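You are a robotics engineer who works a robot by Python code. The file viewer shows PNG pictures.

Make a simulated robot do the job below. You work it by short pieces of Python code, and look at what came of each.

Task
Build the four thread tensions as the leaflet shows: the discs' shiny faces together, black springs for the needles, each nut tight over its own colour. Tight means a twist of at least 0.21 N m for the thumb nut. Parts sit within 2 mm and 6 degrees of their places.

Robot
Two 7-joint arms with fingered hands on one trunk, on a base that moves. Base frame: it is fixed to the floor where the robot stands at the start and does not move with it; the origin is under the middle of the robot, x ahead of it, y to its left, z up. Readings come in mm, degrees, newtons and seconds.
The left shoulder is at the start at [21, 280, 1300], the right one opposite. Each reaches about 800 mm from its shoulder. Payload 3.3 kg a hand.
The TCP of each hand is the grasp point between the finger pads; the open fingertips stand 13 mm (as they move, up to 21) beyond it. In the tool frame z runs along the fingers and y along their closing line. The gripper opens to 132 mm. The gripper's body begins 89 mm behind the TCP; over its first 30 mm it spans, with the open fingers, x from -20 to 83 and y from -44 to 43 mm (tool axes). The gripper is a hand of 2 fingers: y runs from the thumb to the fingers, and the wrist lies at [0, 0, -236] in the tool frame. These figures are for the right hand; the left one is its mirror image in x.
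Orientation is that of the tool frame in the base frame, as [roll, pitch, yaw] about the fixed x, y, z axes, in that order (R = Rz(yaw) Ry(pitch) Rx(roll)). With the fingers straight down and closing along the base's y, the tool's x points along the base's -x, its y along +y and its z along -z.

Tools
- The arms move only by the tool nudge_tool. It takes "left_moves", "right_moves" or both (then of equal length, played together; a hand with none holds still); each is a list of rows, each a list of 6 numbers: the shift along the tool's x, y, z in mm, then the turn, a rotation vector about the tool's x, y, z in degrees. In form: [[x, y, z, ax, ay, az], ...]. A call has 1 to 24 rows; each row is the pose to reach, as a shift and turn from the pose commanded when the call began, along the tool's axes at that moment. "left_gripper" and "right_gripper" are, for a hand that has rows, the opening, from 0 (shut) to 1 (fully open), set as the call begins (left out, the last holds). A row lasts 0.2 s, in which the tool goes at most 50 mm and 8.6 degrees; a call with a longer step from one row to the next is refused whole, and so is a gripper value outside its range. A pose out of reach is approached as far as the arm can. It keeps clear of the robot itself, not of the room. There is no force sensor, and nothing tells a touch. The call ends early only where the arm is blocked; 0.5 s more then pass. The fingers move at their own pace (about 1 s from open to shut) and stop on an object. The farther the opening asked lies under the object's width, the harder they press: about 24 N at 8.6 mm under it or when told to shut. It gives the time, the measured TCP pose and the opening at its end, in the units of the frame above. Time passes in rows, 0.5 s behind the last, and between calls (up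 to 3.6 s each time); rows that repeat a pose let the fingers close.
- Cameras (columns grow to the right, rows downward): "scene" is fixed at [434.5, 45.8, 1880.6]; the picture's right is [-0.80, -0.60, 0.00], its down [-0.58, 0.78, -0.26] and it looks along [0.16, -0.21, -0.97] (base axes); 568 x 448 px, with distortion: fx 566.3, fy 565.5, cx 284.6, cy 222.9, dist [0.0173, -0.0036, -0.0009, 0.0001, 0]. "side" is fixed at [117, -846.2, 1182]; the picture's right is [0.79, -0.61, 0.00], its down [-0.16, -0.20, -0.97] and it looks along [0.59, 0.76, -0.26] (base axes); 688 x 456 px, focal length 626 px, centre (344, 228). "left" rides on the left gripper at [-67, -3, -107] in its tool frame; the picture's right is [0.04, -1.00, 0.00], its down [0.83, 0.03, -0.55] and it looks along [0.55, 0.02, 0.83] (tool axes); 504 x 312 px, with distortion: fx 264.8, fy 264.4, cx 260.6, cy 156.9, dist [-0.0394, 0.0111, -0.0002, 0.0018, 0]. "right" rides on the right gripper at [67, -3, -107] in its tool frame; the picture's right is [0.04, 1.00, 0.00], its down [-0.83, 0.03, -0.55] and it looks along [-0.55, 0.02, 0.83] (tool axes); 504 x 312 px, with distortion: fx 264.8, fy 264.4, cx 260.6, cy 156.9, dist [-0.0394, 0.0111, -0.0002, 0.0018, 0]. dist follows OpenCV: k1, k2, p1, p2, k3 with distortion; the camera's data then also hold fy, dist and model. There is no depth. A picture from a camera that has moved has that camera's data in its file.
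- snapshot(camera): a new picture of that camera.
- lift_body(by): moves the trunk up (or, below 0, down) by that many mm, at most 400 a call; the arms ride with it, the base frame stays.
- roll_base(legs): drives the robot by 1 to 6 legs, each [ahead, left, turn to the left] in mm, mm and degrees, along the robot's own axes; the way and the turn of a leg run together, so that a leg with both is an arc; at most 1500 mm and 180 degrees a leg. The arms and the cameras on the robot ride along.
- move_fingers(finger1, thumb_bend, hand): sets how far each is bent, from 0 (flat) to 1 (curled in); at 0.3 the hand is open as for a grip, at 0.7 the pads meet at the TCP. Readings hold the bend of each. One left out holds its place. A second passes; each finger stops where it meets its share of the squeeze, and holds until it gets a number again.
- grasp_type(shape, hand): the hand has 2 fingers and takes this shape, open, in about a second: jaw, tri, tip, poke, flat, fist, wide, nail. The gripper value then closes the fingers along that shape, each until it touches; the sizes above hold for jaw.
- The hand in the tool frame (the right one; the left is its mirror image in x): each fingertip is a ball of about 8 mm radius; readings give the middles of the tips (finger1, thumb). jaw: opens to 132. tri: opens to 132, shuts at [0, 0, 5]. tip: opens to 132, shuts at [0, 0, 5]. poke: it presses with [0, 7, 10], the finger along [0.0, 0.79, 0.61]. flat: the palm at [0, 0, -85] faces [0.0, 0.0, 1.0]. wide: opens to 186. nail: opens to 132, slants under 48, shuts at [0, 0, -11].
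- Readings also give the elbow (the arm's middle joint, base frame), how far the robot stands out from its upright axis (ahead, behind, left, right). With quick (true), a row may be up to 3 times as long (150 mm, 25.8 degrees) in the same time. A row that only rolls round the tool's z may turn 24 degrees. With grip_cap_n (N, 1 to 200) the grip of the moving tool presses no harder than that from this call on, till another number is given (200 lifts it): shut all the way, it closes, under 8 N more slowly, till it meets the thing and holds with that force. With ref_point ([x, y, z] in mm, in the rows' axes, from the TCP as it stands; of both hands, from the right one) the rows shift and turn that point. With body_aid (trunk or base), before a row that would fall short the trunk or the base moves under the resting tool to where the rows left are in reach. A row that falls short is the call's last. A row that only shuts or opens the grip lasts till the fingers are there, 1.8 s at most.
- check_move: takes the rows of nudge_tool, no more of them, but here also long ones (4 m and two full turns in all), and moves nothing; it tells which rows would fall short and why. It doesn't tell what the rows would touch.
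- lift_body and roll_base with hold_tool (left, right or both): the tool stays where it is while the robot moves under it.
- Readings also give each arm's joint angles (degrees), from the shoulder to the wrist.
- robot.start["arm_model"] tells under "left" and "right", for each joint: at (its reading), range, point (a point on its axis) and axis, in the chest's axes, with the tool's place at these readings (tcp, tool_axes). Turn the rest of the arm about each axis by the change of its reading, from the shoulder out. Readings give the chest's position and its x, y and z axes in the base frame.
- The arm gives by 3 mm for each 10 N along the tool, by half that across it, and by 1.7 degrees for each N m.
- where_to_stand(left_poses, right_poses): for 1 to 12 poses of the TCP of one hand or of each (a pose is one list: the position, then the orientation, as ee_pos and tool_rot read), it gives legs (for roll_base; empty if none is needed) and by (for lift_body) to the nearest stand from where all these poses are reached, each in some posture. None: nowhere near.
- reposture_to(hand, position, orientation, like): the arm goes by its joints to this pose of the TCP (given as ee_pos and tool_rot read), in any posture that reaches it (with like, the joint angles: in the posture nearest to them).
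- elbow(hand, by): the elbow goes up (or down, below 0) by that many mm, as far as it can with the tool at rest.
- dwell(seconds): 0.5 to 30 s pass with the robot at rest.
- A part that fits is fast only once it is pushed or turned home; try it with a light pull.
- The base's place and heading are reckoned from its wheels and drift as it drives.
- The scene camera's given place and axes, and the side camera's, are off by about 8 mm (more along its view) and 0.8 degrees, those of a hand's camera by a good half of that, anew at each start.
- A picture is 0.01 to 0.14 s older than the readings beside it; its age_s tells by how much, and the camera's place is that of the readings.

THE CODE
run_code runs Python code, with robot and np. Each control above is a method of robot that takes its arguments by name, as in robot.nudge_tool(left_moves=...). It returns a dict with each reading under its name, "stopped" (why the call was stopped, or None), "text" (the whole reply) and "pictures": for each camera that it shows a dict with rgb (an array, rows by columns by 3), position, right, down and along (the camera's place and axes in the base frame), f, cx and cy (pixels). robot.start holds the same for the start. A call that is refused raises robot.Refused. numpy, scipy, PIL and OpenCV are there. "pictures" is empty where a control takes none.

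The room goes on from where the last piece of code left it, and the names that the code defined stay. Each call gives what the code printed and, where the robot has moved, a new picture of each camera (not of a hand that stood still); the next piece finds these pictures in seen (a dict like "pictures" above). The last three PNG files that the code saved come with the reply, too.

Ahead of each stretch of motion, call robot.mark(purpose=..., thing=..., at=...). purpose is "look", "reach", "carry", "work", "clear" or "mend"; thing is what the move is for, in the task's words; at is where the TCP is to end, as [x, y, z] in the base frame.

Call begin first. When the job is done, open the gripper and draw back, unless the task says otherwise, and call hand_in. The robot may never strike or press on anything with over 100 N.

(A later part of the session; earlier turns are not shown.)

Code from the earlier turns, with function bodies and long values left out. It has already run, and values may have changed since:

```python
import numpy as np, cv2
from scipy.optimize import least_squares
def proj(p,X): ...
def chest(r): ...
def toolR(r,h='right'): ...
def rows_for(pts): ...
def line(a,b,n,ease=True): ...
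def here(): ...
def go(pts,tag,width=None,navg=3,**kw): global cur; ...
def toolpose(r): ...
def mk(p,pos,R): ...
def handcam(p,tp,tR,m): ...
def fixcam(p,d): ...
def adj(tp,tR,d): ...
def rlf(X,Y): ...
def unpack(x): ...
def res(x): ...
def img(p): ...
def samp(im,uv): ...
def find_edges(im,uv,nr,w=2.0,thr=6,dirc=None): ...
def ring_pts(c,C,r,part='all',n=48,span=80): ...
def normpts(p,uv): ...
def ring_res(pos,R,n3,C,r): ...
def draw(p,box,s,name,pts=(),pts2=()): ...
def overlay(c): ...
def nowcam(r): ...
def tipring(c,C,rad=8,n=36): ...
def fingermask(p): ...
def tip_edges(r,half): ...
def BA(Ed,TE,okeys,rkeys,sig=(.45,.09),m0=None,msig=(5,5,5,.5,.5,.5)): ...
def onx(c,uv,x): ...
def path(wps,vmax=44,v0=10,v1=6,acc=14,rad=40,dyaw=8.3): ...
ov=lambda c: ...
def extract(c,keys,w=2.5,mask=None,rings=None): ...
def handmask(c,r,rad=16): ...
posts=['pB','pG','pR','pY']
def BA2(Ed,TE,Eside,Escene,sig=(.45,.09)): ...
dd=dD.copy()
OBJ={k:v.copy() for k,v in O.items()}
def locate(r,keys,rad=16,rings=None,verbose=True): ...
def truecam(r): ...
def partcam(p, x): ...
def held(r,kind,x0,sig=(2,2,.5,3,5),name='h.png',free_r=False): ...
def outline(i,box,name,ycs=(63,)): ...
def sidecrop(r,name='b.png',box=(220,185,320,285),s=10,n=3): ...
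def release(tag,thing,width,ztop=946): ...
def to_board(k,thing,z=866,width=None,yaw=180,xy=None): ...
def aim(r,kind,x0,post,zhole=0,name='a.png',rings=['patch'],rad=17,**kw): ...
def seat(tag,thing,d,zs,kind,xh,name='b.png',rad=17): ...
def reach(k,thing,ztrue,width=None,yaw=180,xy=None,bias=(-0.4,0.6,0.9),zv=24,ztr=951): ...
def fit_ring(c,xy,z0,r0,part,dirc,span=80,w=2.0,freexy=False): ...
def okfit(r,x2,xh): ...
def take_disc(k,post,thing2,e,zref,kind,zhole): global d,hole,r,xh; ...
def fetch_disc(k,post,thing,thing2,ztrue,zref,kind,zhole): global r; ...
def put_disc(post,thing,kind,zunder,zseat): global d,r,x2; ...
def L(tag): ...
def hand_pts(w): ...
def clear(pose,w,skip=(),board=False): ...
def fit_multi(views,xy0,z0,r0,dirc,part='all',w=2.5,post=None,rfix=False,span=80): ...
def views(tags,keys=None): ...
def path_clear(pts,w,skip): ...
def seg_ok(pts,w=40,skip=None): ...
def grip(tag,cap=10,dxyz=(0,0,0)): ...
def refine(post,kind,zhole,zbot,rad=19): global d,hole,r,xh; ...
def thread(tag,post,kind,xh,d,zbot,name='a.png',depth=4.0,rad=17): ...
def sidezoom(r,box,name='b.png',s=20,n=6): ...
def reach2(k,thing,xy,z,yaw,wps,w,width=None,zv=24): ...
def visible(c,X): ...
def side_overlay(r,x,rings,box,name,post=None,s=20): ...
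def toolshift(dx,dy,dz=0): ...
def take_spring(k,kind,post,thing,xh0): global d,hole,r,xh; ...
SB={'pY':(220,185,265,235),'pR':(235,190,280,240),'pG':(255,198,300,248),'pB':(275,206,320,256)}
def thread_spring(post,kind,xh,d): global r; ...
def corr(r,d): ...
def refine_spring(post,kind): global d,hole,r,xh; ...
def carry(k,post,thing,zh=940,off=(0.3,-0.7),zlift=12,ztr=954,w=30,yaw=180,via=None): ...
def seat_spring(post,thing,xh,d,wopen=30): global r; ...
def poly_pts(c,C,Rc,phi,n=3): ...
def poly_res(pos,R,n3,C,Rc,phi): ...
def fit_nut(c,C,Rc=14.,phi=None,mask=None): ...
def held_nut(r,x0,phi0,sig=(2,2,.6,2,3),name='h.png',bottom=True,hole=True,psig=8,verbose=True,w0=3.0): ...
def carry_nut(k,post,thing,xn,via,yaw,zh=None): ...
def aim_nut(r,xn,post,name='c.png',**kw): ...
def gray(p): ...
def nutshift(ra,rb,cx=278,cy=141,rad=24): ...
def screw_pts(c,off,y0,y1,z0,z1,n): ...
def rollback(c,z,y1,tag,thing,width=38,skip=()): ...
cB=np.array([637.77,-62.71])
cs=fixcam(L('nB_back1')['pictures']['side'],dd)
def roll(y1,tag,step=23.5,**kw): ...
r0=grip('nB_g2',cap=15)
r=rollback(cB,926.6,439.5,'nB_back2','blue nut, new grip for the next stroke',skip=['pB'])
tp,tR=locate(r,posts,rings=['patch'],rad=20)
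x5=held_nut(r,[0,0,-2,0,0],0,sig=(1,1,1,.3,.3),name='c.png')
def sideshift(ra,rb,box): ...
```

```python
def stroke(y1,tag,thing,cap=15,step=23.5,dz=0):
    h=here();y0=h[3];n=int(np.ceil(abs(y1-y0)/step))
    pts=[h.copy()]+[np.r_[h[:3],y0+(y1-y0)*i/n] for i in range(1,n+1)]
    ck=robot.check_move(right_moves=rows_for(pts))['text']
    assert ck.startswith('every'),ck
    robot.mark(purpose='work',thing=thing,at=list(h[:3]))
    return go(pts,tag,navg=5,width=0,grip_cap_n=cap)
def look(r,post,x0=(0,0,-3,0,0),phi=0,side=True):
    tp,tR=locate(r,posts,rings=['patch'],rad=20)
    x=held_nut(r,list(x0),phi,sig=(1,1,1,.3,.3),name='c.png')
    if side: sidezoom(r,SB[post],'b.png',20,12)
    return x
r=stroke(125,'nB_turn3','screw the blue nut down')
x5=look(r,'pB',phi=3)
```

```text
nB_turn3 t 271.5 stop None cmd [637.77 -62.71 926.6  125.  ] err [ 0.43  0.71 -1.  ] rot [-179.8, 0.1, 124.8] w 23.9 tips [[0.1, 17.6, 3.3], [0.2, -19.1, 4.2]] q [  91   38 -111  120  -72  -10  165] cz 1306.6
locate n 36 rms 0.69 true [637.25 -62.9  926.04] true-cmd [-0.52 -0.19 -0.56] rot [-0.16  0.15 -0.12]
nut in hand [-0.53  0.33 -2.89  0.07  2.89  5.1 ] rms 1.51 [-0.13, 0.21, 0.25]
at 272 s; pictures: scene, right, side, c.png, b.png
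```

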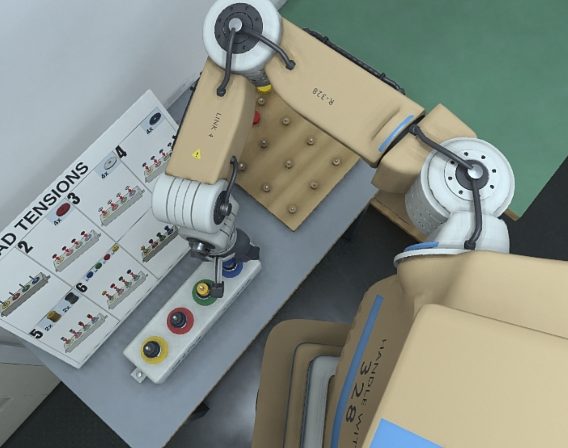

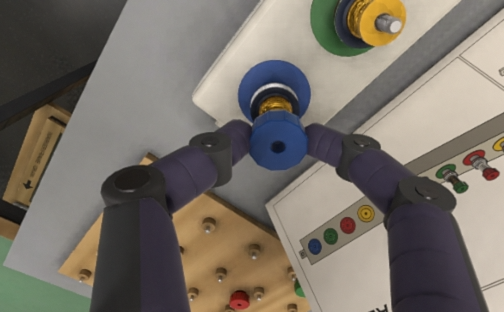

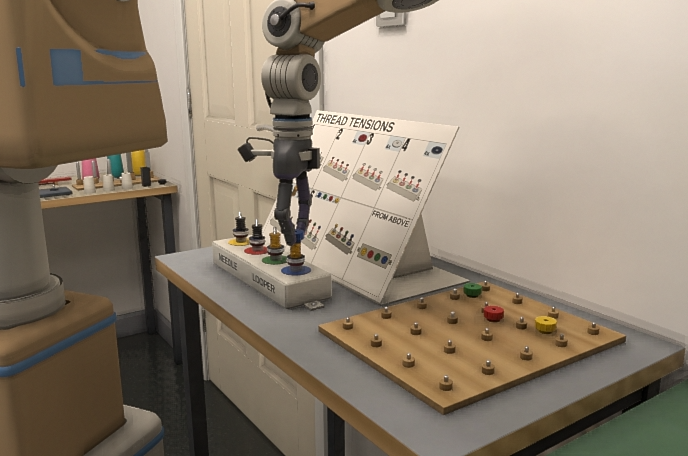

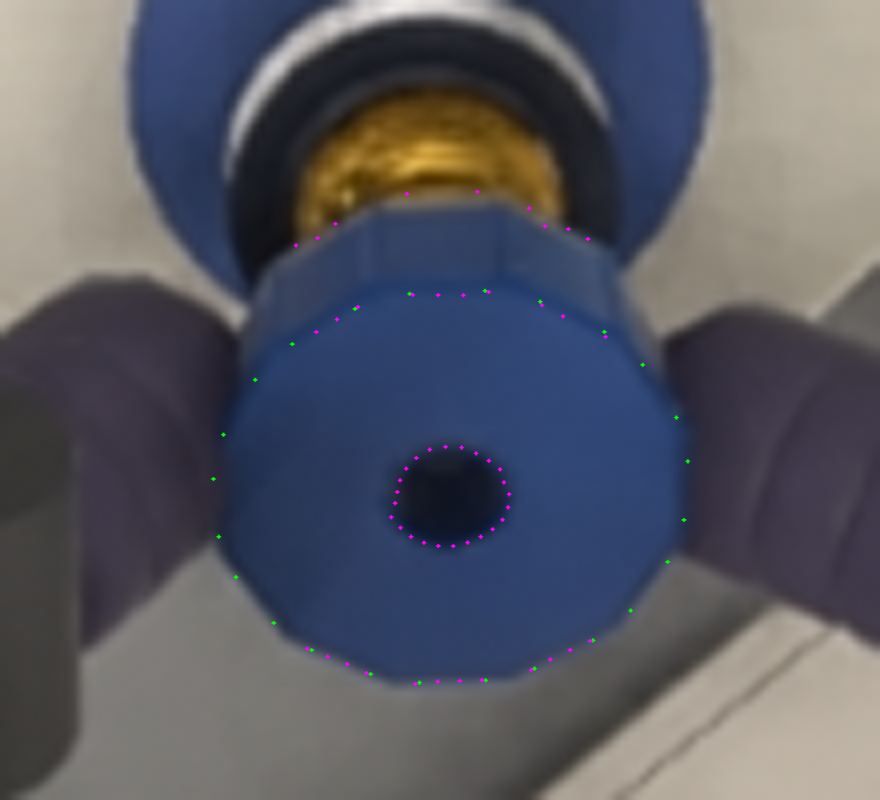

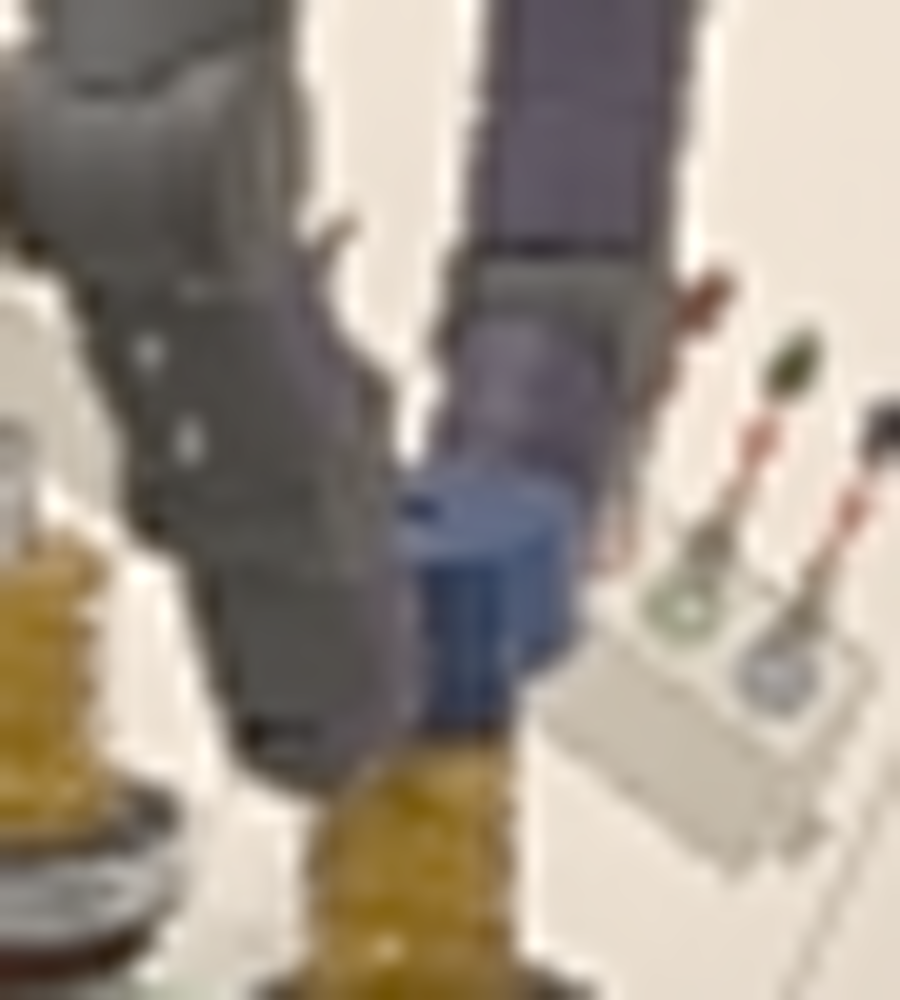

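```python
r=rollback(cB,926.0,457,'nB_back3','blue nut, new grip for the next stroke',skip=['pB'])
x5=look(r,'pB',phi=0)
print(sideshift(L('nB_back1'),r,(288,227,302,240)))
```

```text
(18.9, 'pG')
every row is in reach
right fingertips at the last pose, as now bent (base frame): [[656.0, -61.0, 922.0], [619.0, -65.0, 922.0]]
nB_back3 t 276.0 stop None cmd [637.77 -62.71 926.   457.  ] err [ 0.73  0.91 -0.7 ] rot [179.9, 0.1, 97.3] w 37.6 tips [[-0.8, 26.6, 5.5], [0.3, -27.5, 5.2]] q [ 101   34 -126  121  -60   -7 -165] cz 1301.9
locate n 33 rms 0.45 true [637.48 -62.57 925.76] true-cmd [-0.29  0.14 -0.24] rot [-0.12 -0.11  0.23]
nut in hand [-0.57  0.05 -3.15  0.24  1.25  2.48] rms 1.09 [-0.1, 0.19, 0.12]
(np.float64(0.8364938180367348), np.float64(11.315866966190601))
at 276 s; pictures: scene, right, side, c.png, b.png
```

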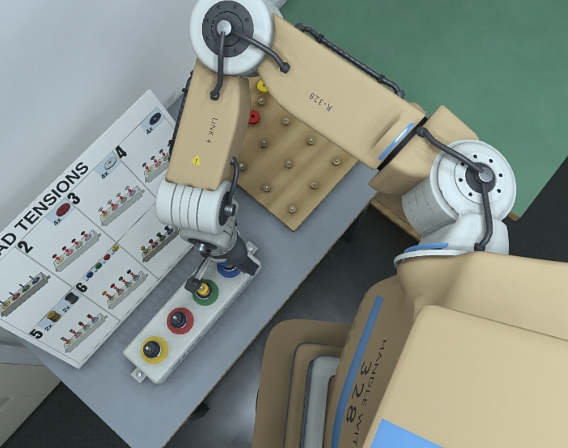

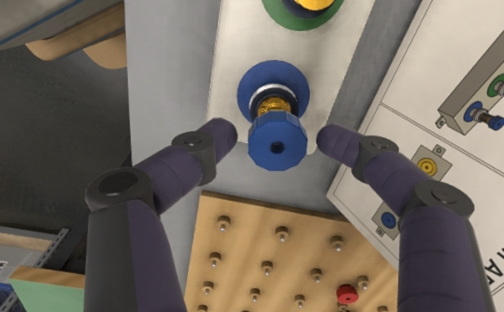

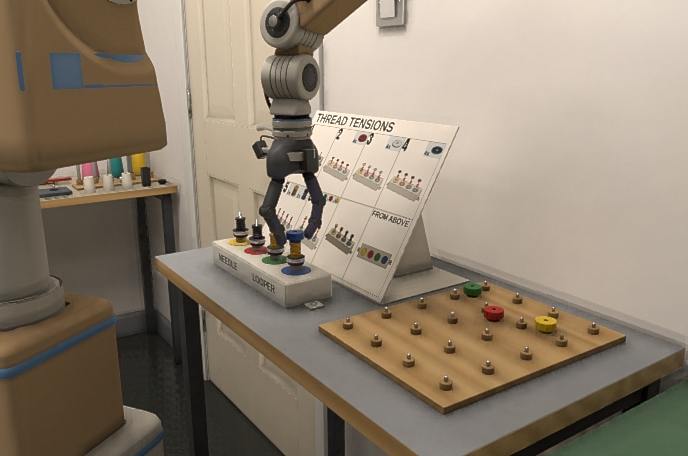

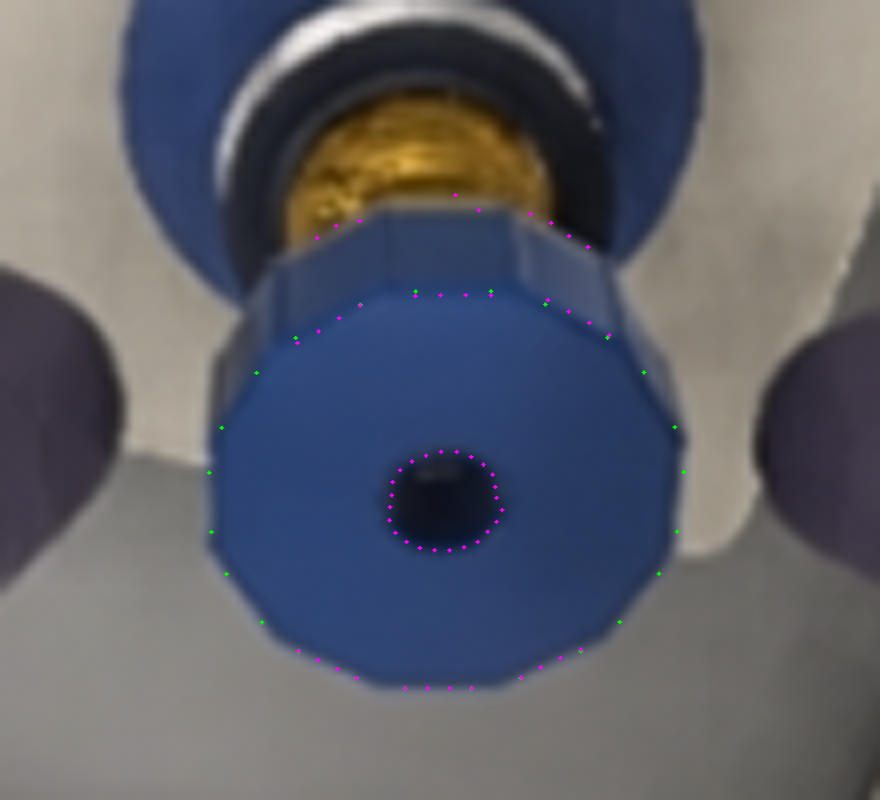

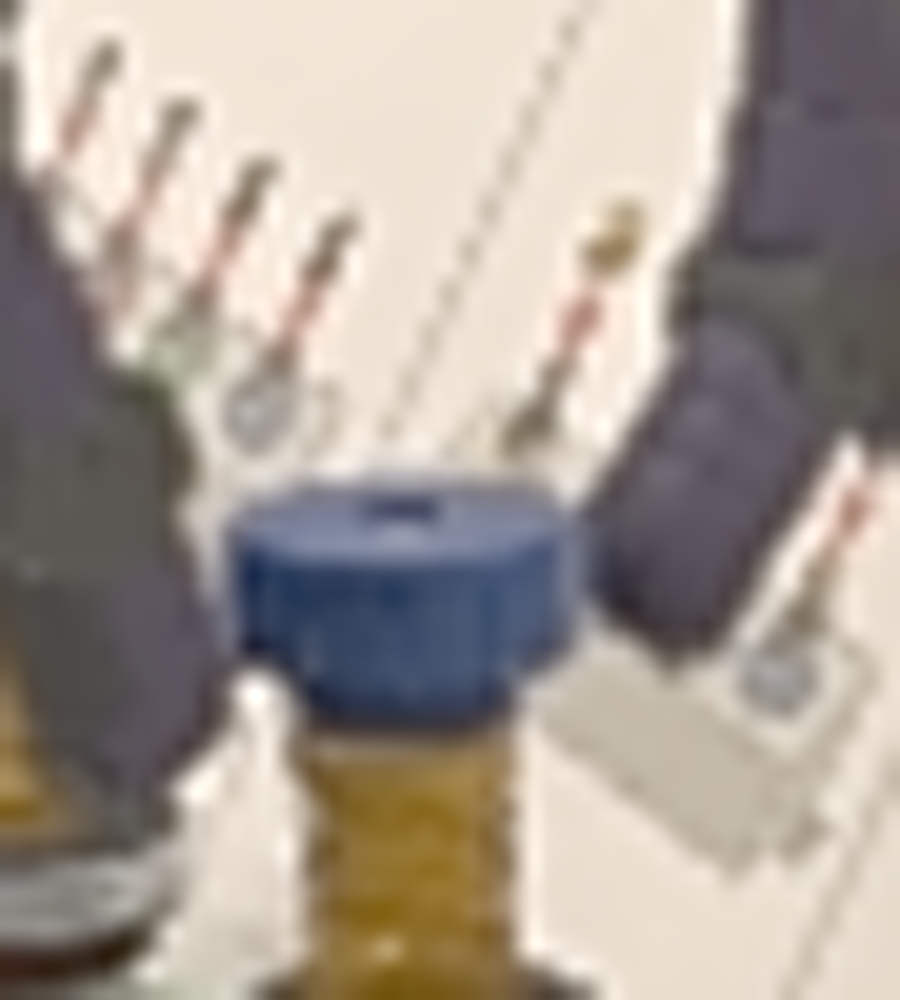

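```python
r=stroke(270,'nB_turn4a','screw the blue nut down')
x5=look(r,'pB',phi=3)
```

```text
nB_turn4a t 279.0 stop None cmd [637.77 -62.71 926.   270.  ] err [ 0.93 -0.19 -1.4 ] rot [179.9, 0.1, -90.1] w 23.4 tips [[-0.1, 19.5, 4.5], [0.1, -18.4, 4.4]] q [  93   38 -114  120  -69   -9   20] cz 1304.9
locate n 66 rms 0.53 true [638.27 -62.74 925.06] true-cmd [ 0.5  -0.03 -0.94] rot [0.3  0.09 0.  ]
nut in hand [-0.27  0.62 -3.95 -0.22  1.95 10.26] rms 1.48 [-0.12, 0.25, 0.12]
at 279 s; pictures: scene, right, side, c.png, b.png
```

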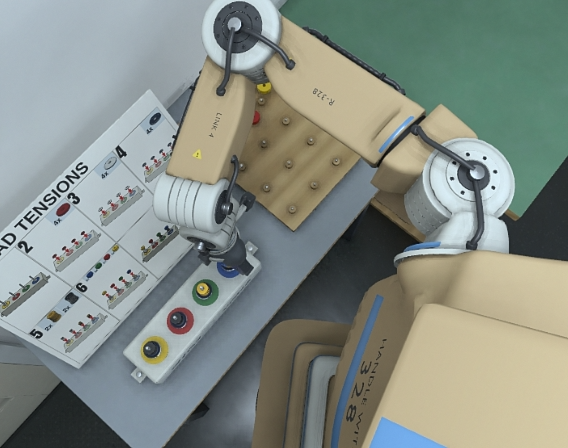

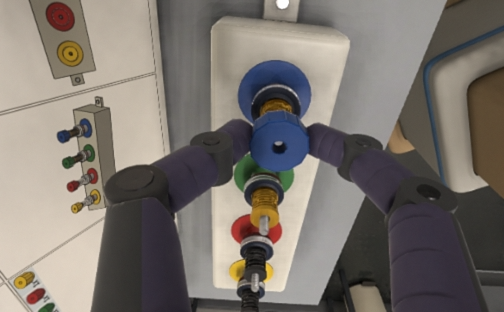

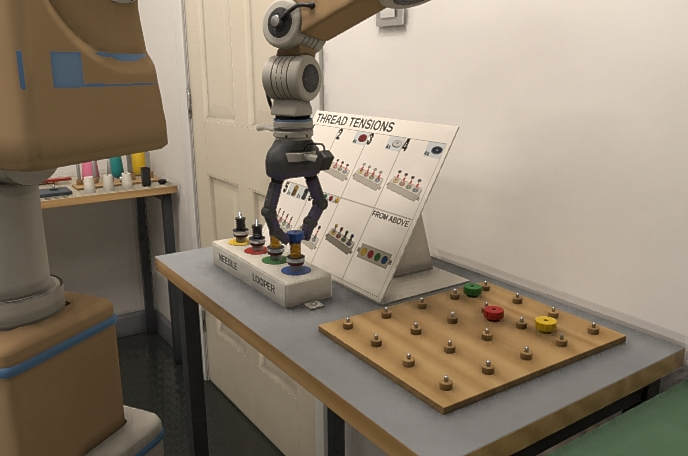

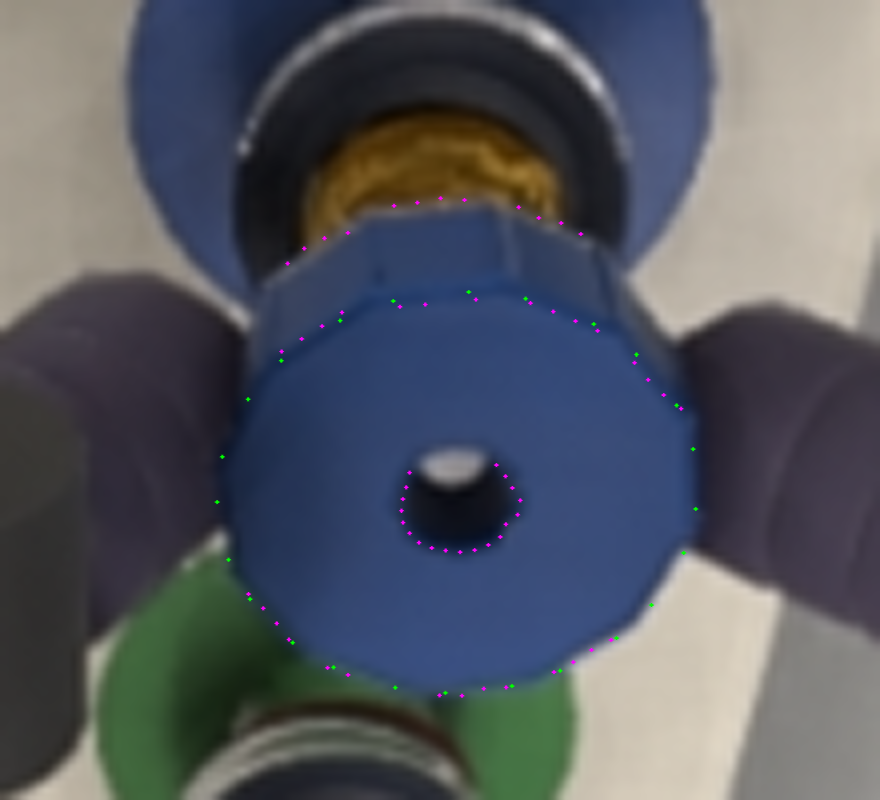

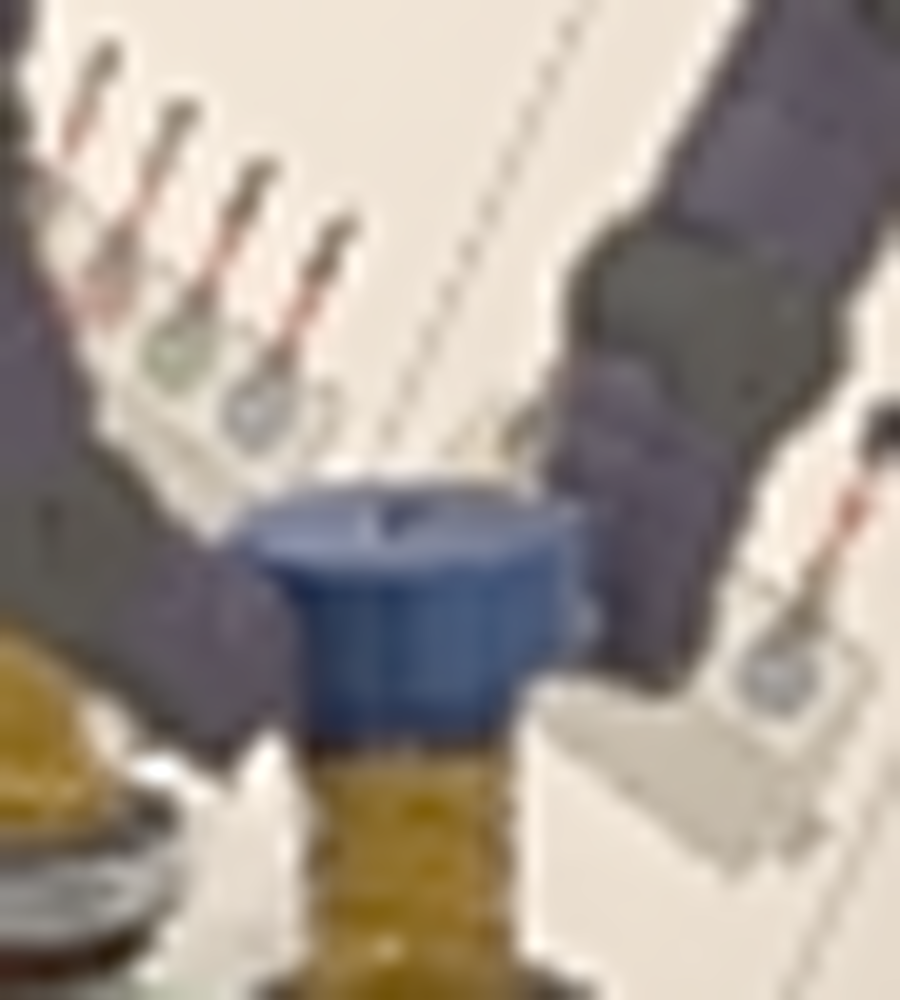

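```python
r=roll(125,'nB_turn4b')
x5=look(r,'pB',phi=7)
```

```text
nB_turn4b t 281.5 stop None cmd [637.77 -62.71 926.   125.  ] err [-0.37  0.01 -0.9 ] rot [-179.6, -0.2, 124.9] w 23.3 tips [[-0.1, 19.5, 4.5], [-0.5, -18.2, 4.3]] q [  90   39 -110  120  -73  -10  165] cz 1304.6
locate n 34 rms 0.71 true [636.87 -62.98 925.5 ] true-cmd [-0.9  -0.27 -0.5 ] rot [-0.09  0.4  -0.05]
nut in hand [-0.38  0.7  -2.94  0.07  1.67 11.71] rms 1.27 [-0.09, 0.1, 0.1]
at 281 s; pictures: scene, right, side, c.png, b.png
```

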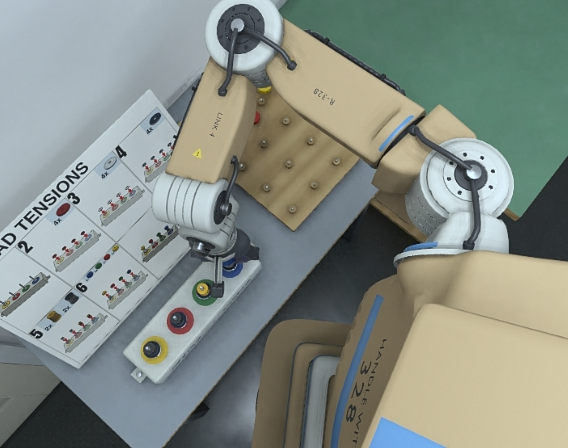

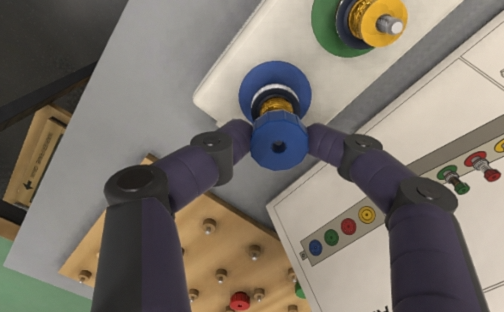

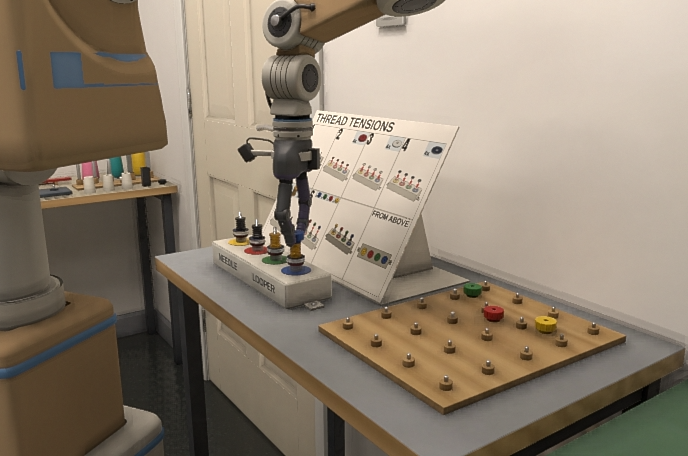

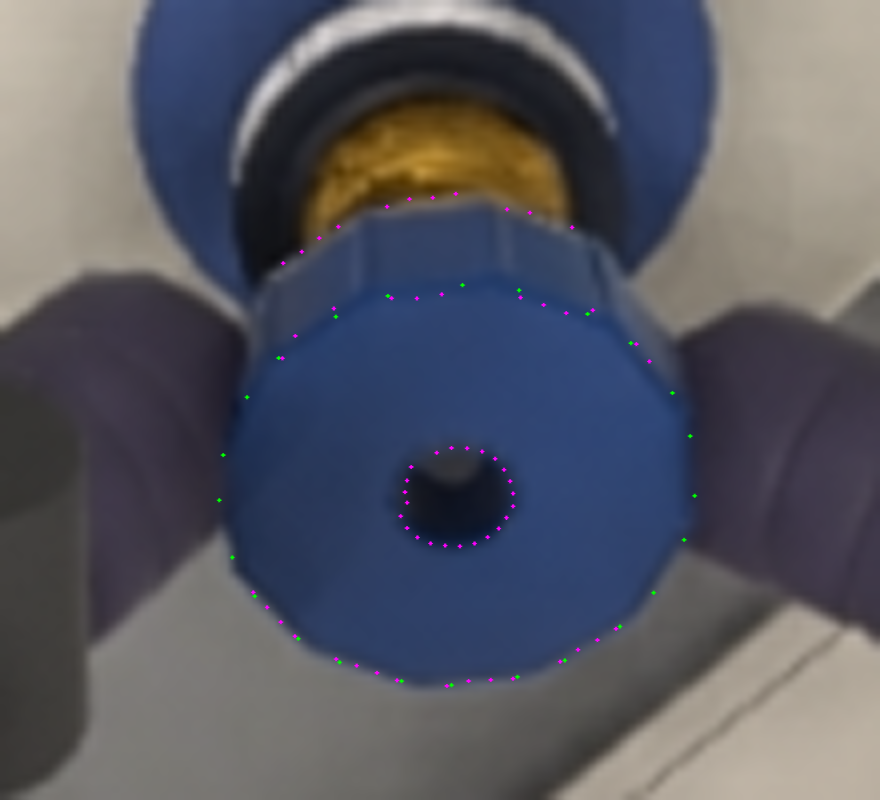

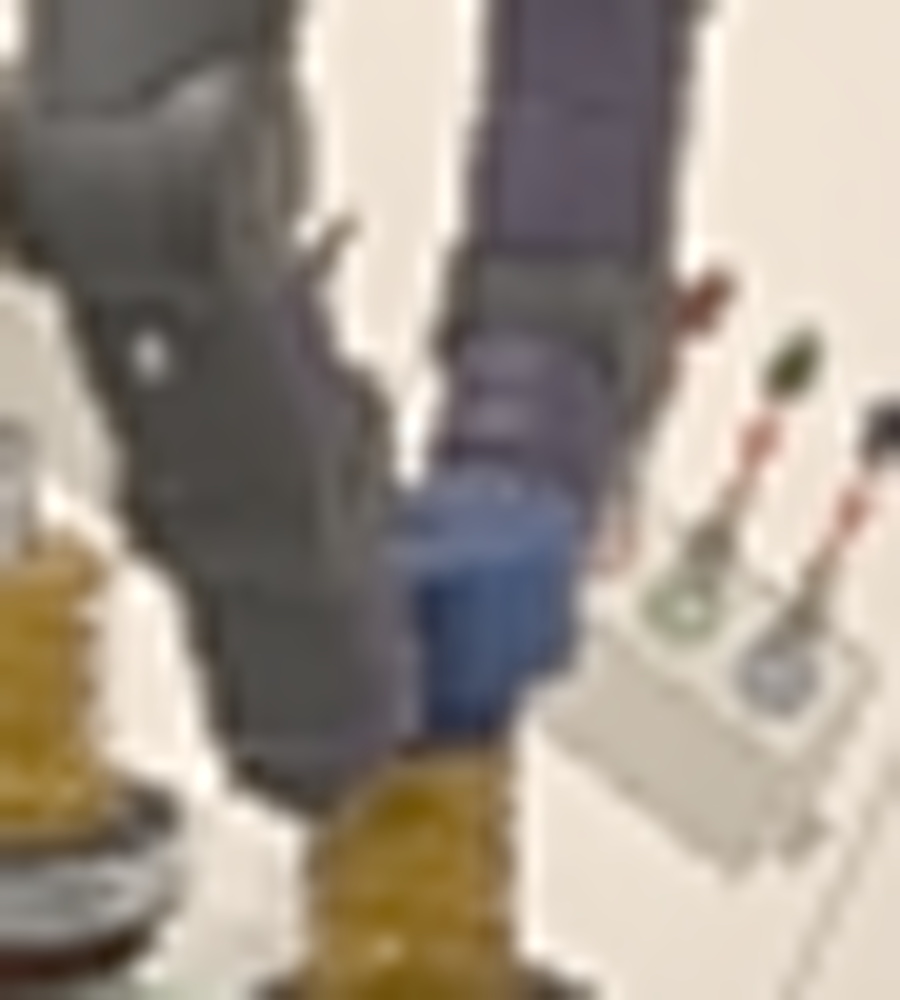

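```python
r=rollback(cB,925.3,434,'nB_back4','blue nut, new grip for the next stroke',skip=['pB'])
x5=look(r,'pB',phi=0)
def topedge(r,cols=(292,297),rows=(226,233)):
    a=r['pictures']['side']['f32'][rows[0]:rows[1],cols[0]:cols[1]+1]
    v=a[...,0].mean(1);return v
for tg in ['nB_back1','nB_back2','nB_back3','nB_turn4a','nB_back4']: print(tg,topedge(L(tg)))
```

```text
(18.5, 'pG')
every row is in reach
right fingertips at the last pose, as now bent (base frame): [[656.0, -68.0, 920.0], [620.0, -58.0, 921.0]]
nB_back4 t 286.4 stop None cmd [637.77 -62.71 925.3  434.  ] err [-0.07  0.51  0.1 ] rot [-179.7, 0.0, 73.9] w 38.8 tips [[0.1, 27.4, 5.1], [0.3, -28.0, 4.7]] q [ 101   35 -125  121  -60   -7 -142] cz 1301.7
locate n 32 rms 0.49 true [636.99 -62.42 925.44] true-cmd [-0.78  0.29  0.14] rot [ 0.08  0.33 -0.14]
nut in hand [-0.12  0.53 -3.06  0.11  1.6  -1.86] rms 1.21 [-0.18, 0.04, 0.14]
nB_back1 [214.6  218.35 177.81  99.54  60.62  94.38  92.04]
nB_back2 [213.36 216.82 221.56 107.79  74.62  59.81  89.83]
nB_back3 [214.04 215.07 214.32 178.61  94.31  54.08  86.47]
nB_turn4a [213.82 214.1  212.97 208.01  97.57  67.01  79.06]
nB_back4 [214.37 214.67 212.82 214.49 114.49  74.42  63.71]
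at 286 s; pictures: scene, right, side, c.png, b.png
```

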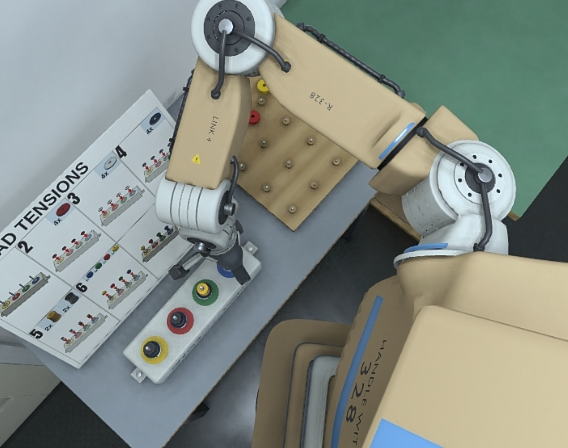

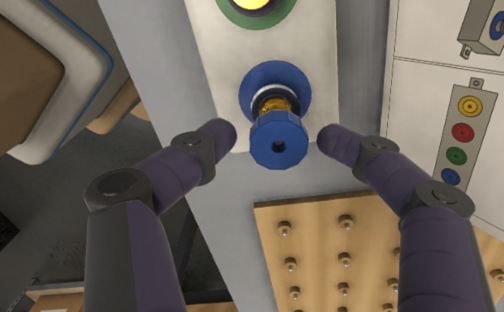

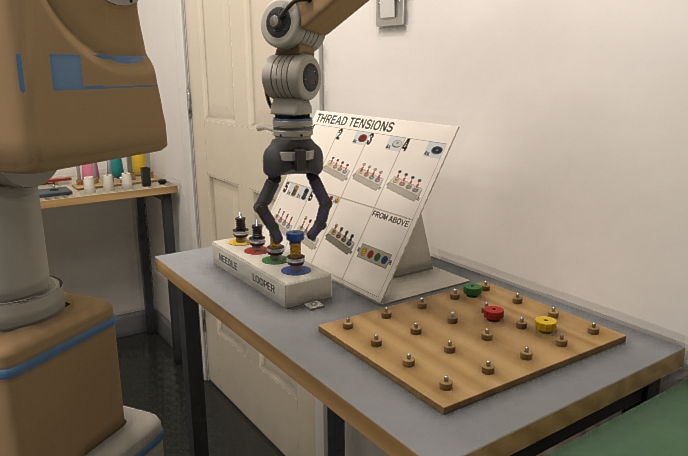

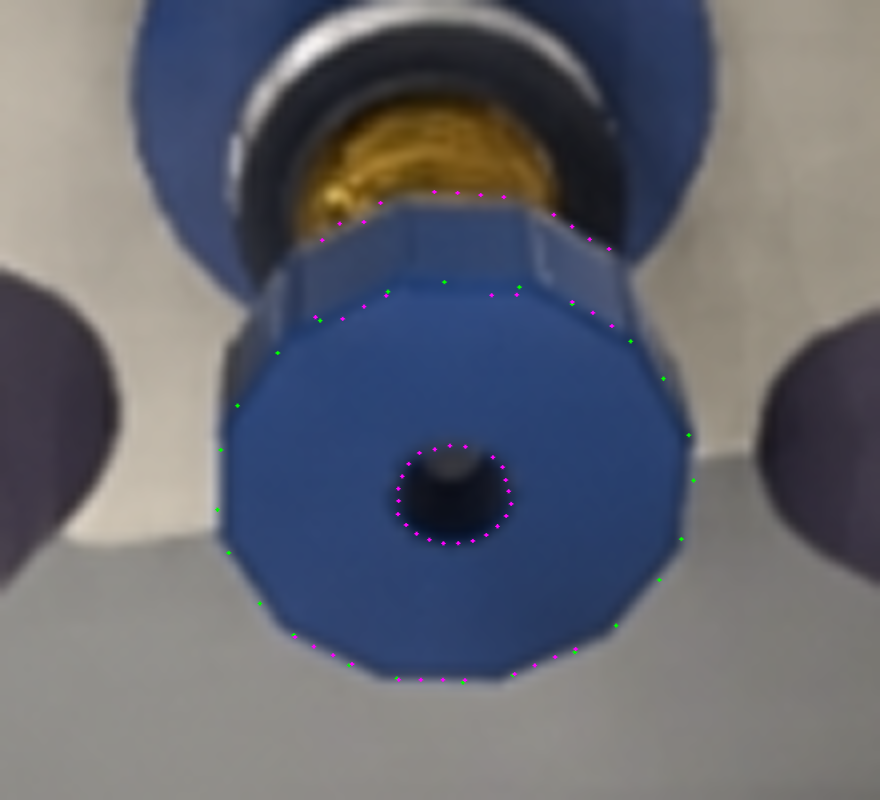

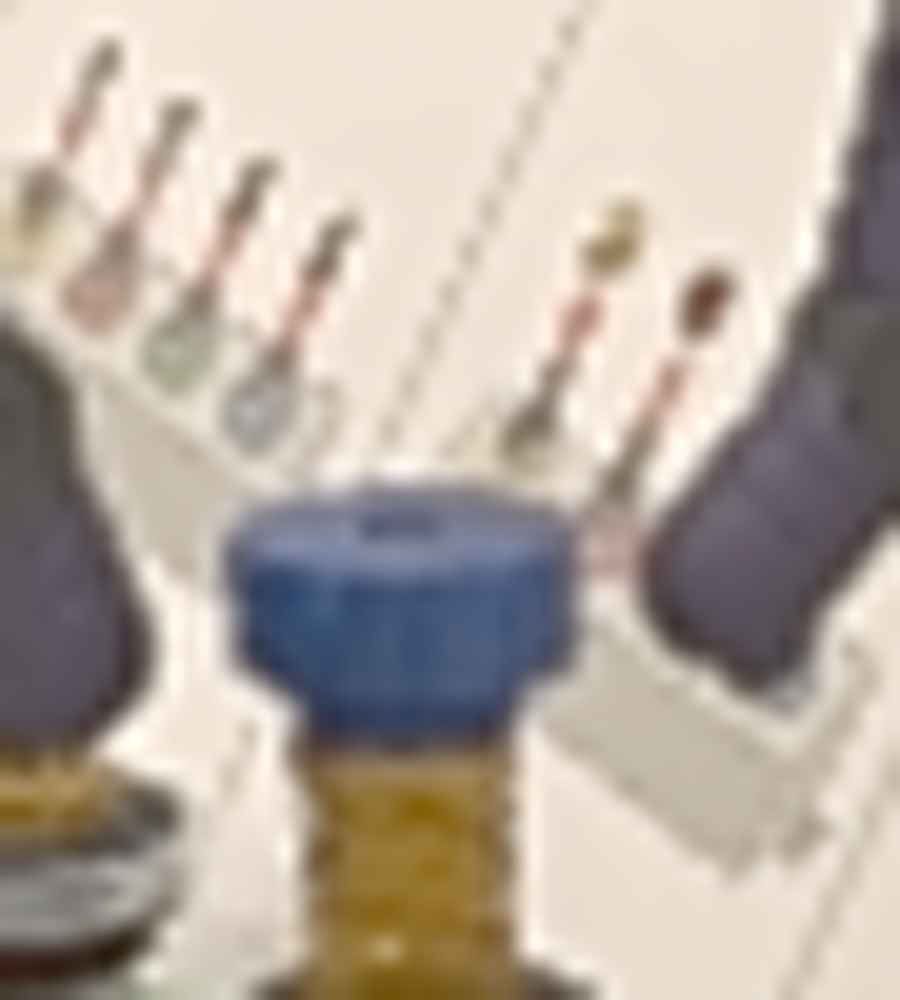

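```python
r=stroke(330,'nB_turn5a','screw the blue nut down')
x5=look(r,'pB',phi=0)
```

```text
nB_turn5a t 288.9 stop None cmd [637.77 -62.71 925.3  330.  ] err [ 1.43  0.21 -0.5 ] rot [-179.7, 0.0, -30.2] w 22.0 tips [[-0.5, 19.8, 4.1], [-0.1, -18.0, 4.2]] q [  95   37 -118  121  -66   -9  -39] cz 1305.7
locate n 73 rms 0.83 true [638.08 -62.1  925.14] true-cmd [ 0.31  0.61 -0.16] rot [ 0.34 -0.12  0.17]
nut in hand [ 0.14  0.65 -3.56 -0.03  0.51  2.94] rms 1.02 [-0.08, 0.08, 0.43]
at 289 s; pictures: scene, right, side, c.png, b.png
```

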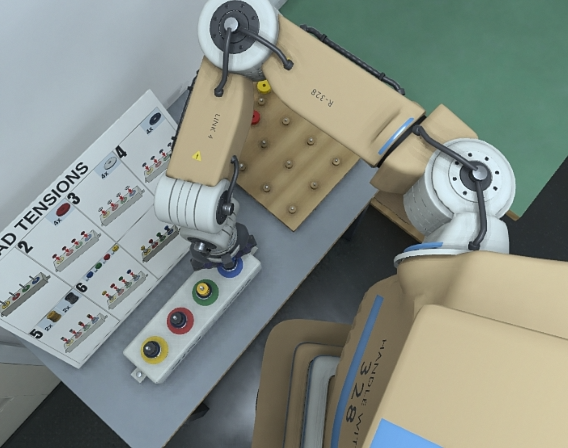

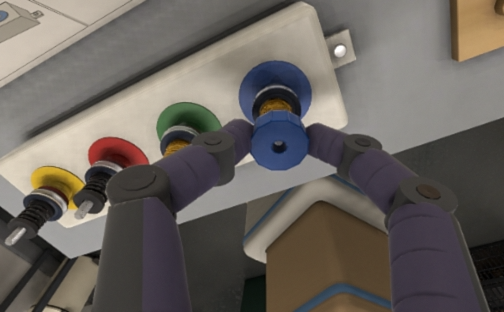

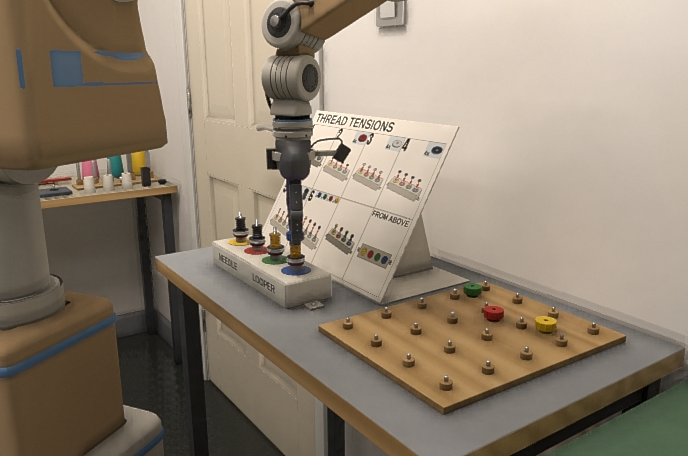

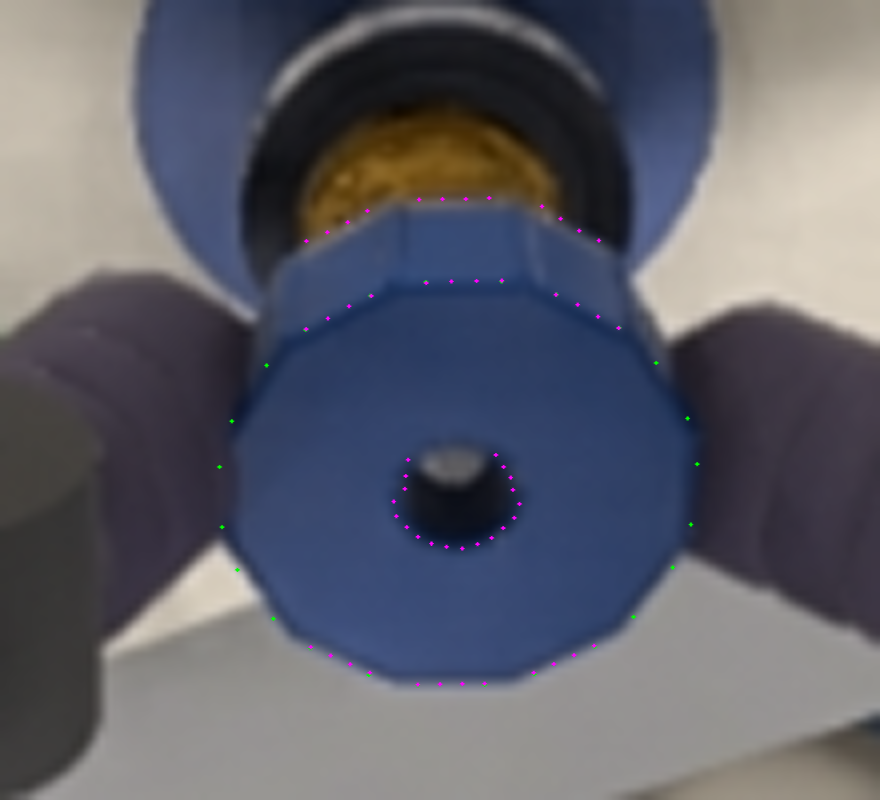

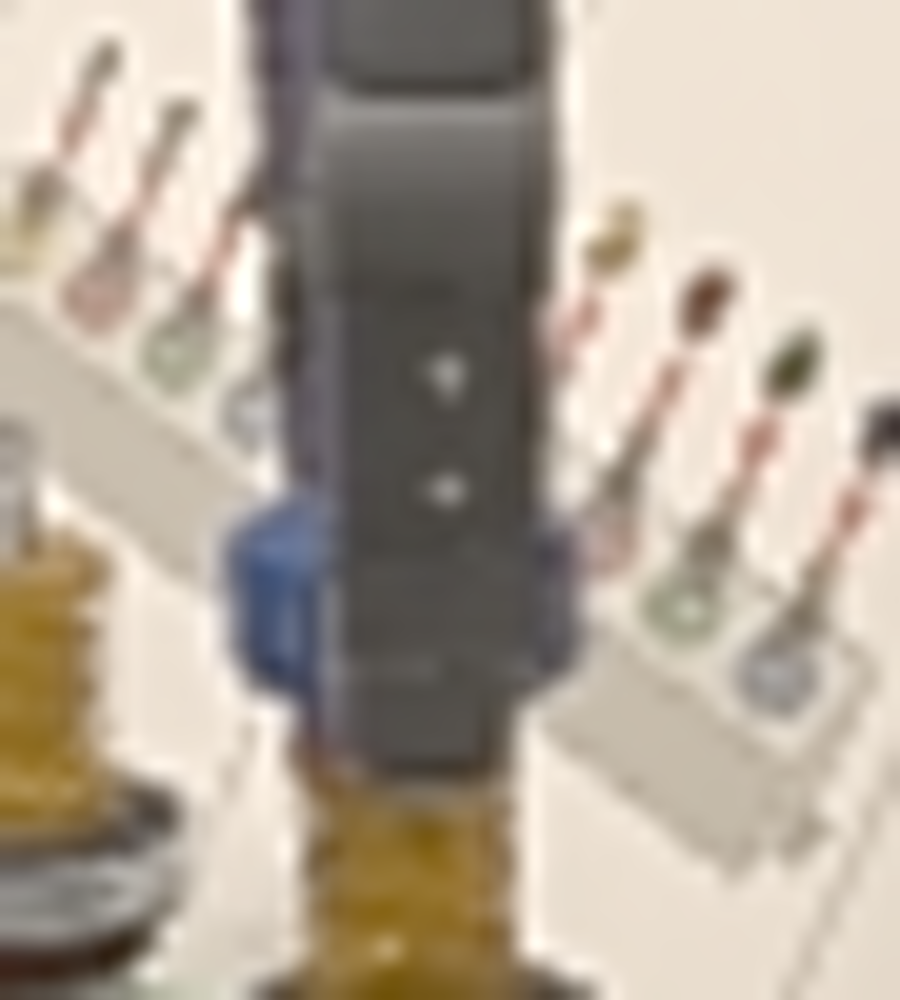

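```python
r=roll(228,'nB_turn5b')
x5=look(r,'pB',phi=4)
```

```text
nB_turn5b t 290.3 stop None cmd [637.77 -62.71 925.3  228.  ] err [ 0.33 -0.99 -0.9 ] rot [-179.8, 0.1, -132.3] w 22.0 tips [[0.7, 19.2, 4.7], [-0.1, -18.0, 4.2]] q [  92   38 -112  121  -71  -10   63] cz 1304.9
locate n 37 rms 0.91 true [638.1  -63.37 924.98] true-cmd [ 0.33 -0.66 -0.32] rot [-0.12 -0.18 -0.44]
nut in hand [ 0.03  0.86 -3.13  0.03  0.77  2.1 ] rms 1.21 [-0.09, 0.07, 0.07]
at 290 s; pictures: scene, right, side, c.png, b.png
```

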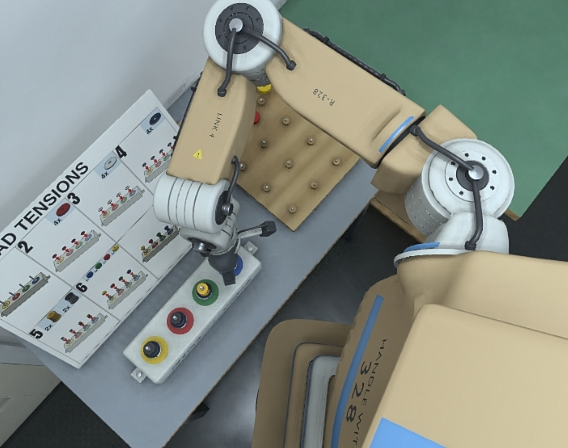

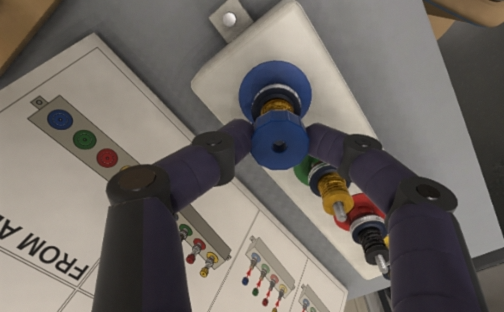

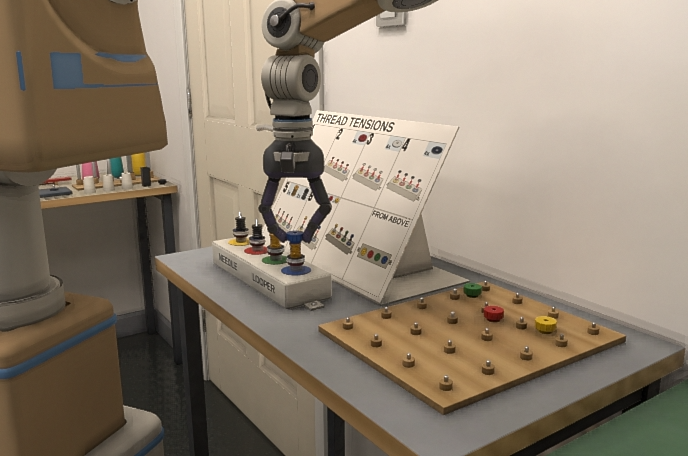

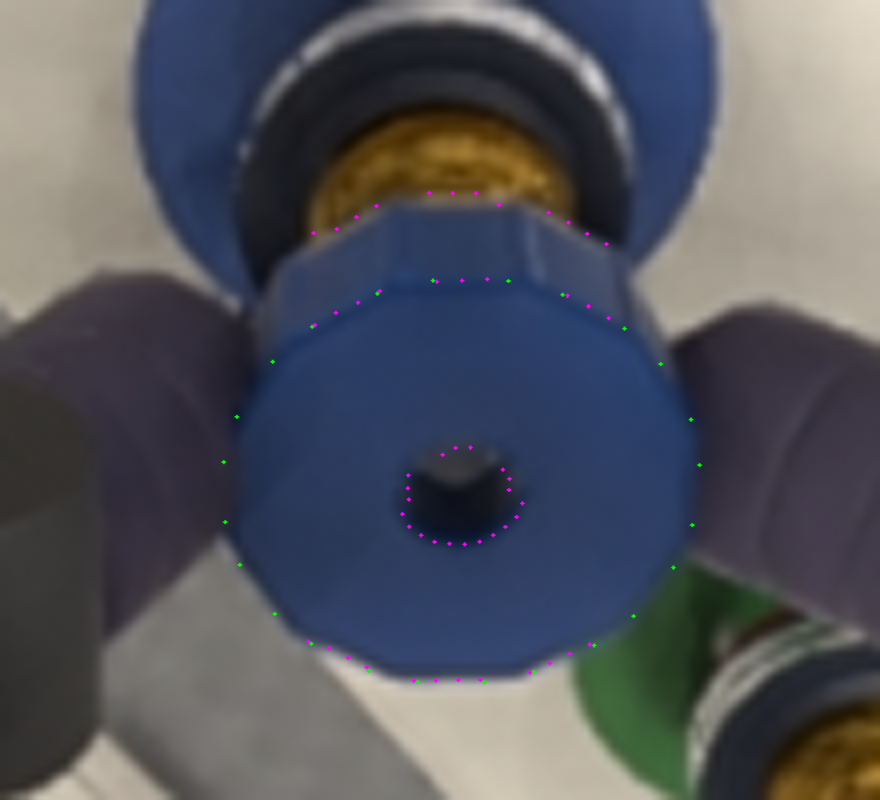

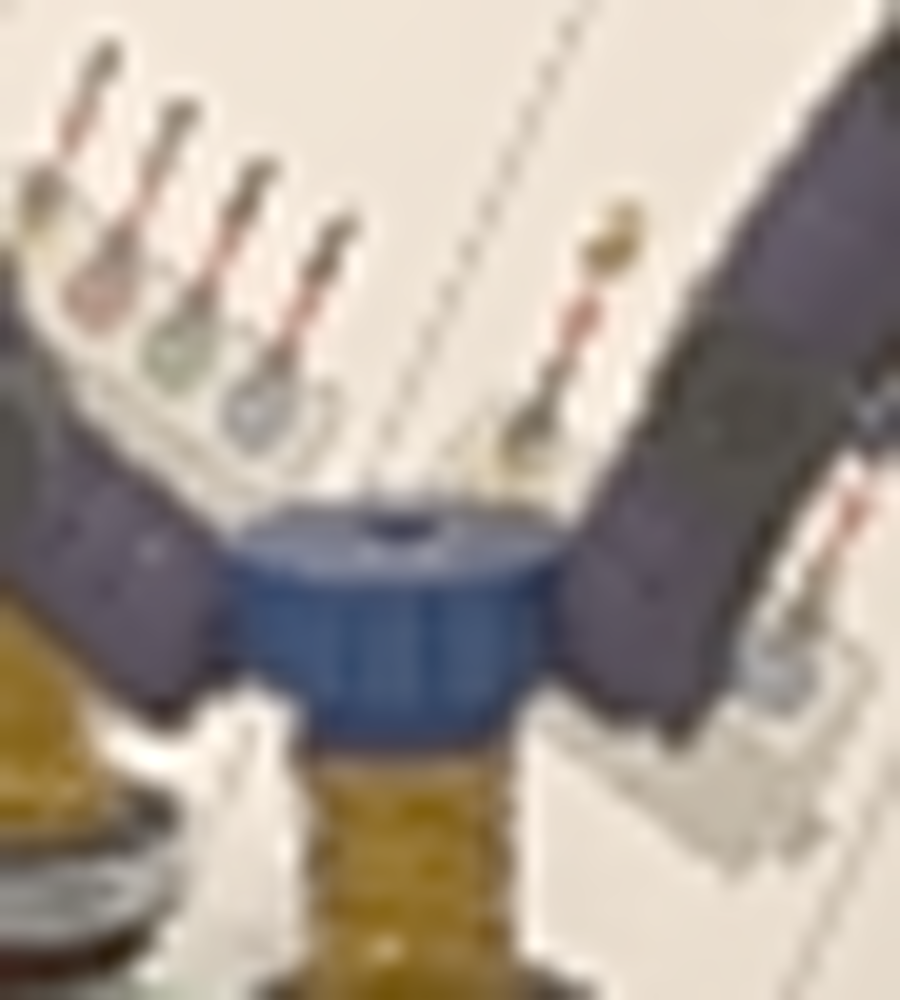

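```python
r=roll(125,'nB_turn5c')
x5=look(r,'pB',phi=4)
```

```text
nB_turn5c t 291.6 stop None cmd [637.77 -62.71 925.3  125.  ] err [-0.67  0.01 -0.1 ] rot [-179.6, 0.0, 125.0] w 22.0 tips [[0.7, 19.2, 4.7], [-0.1, -18.0, 4.2]] q [  89   39 -108  120  -74  -10  164] cz 1305.3
locate n 35 rms 0.74 true [636.65 -63.15 924.99] true-cmd [-1.12 -0.44 -0.31] rot [-0.25  0.27 -0.07]
nut in hand [-0.25  0.82 -3.15  0.1   3.72  5.55] rms 1.91 [0.01, 0.08, 0.07]
at 292 s; pictures: scene, right, side, c.png, b.png
```

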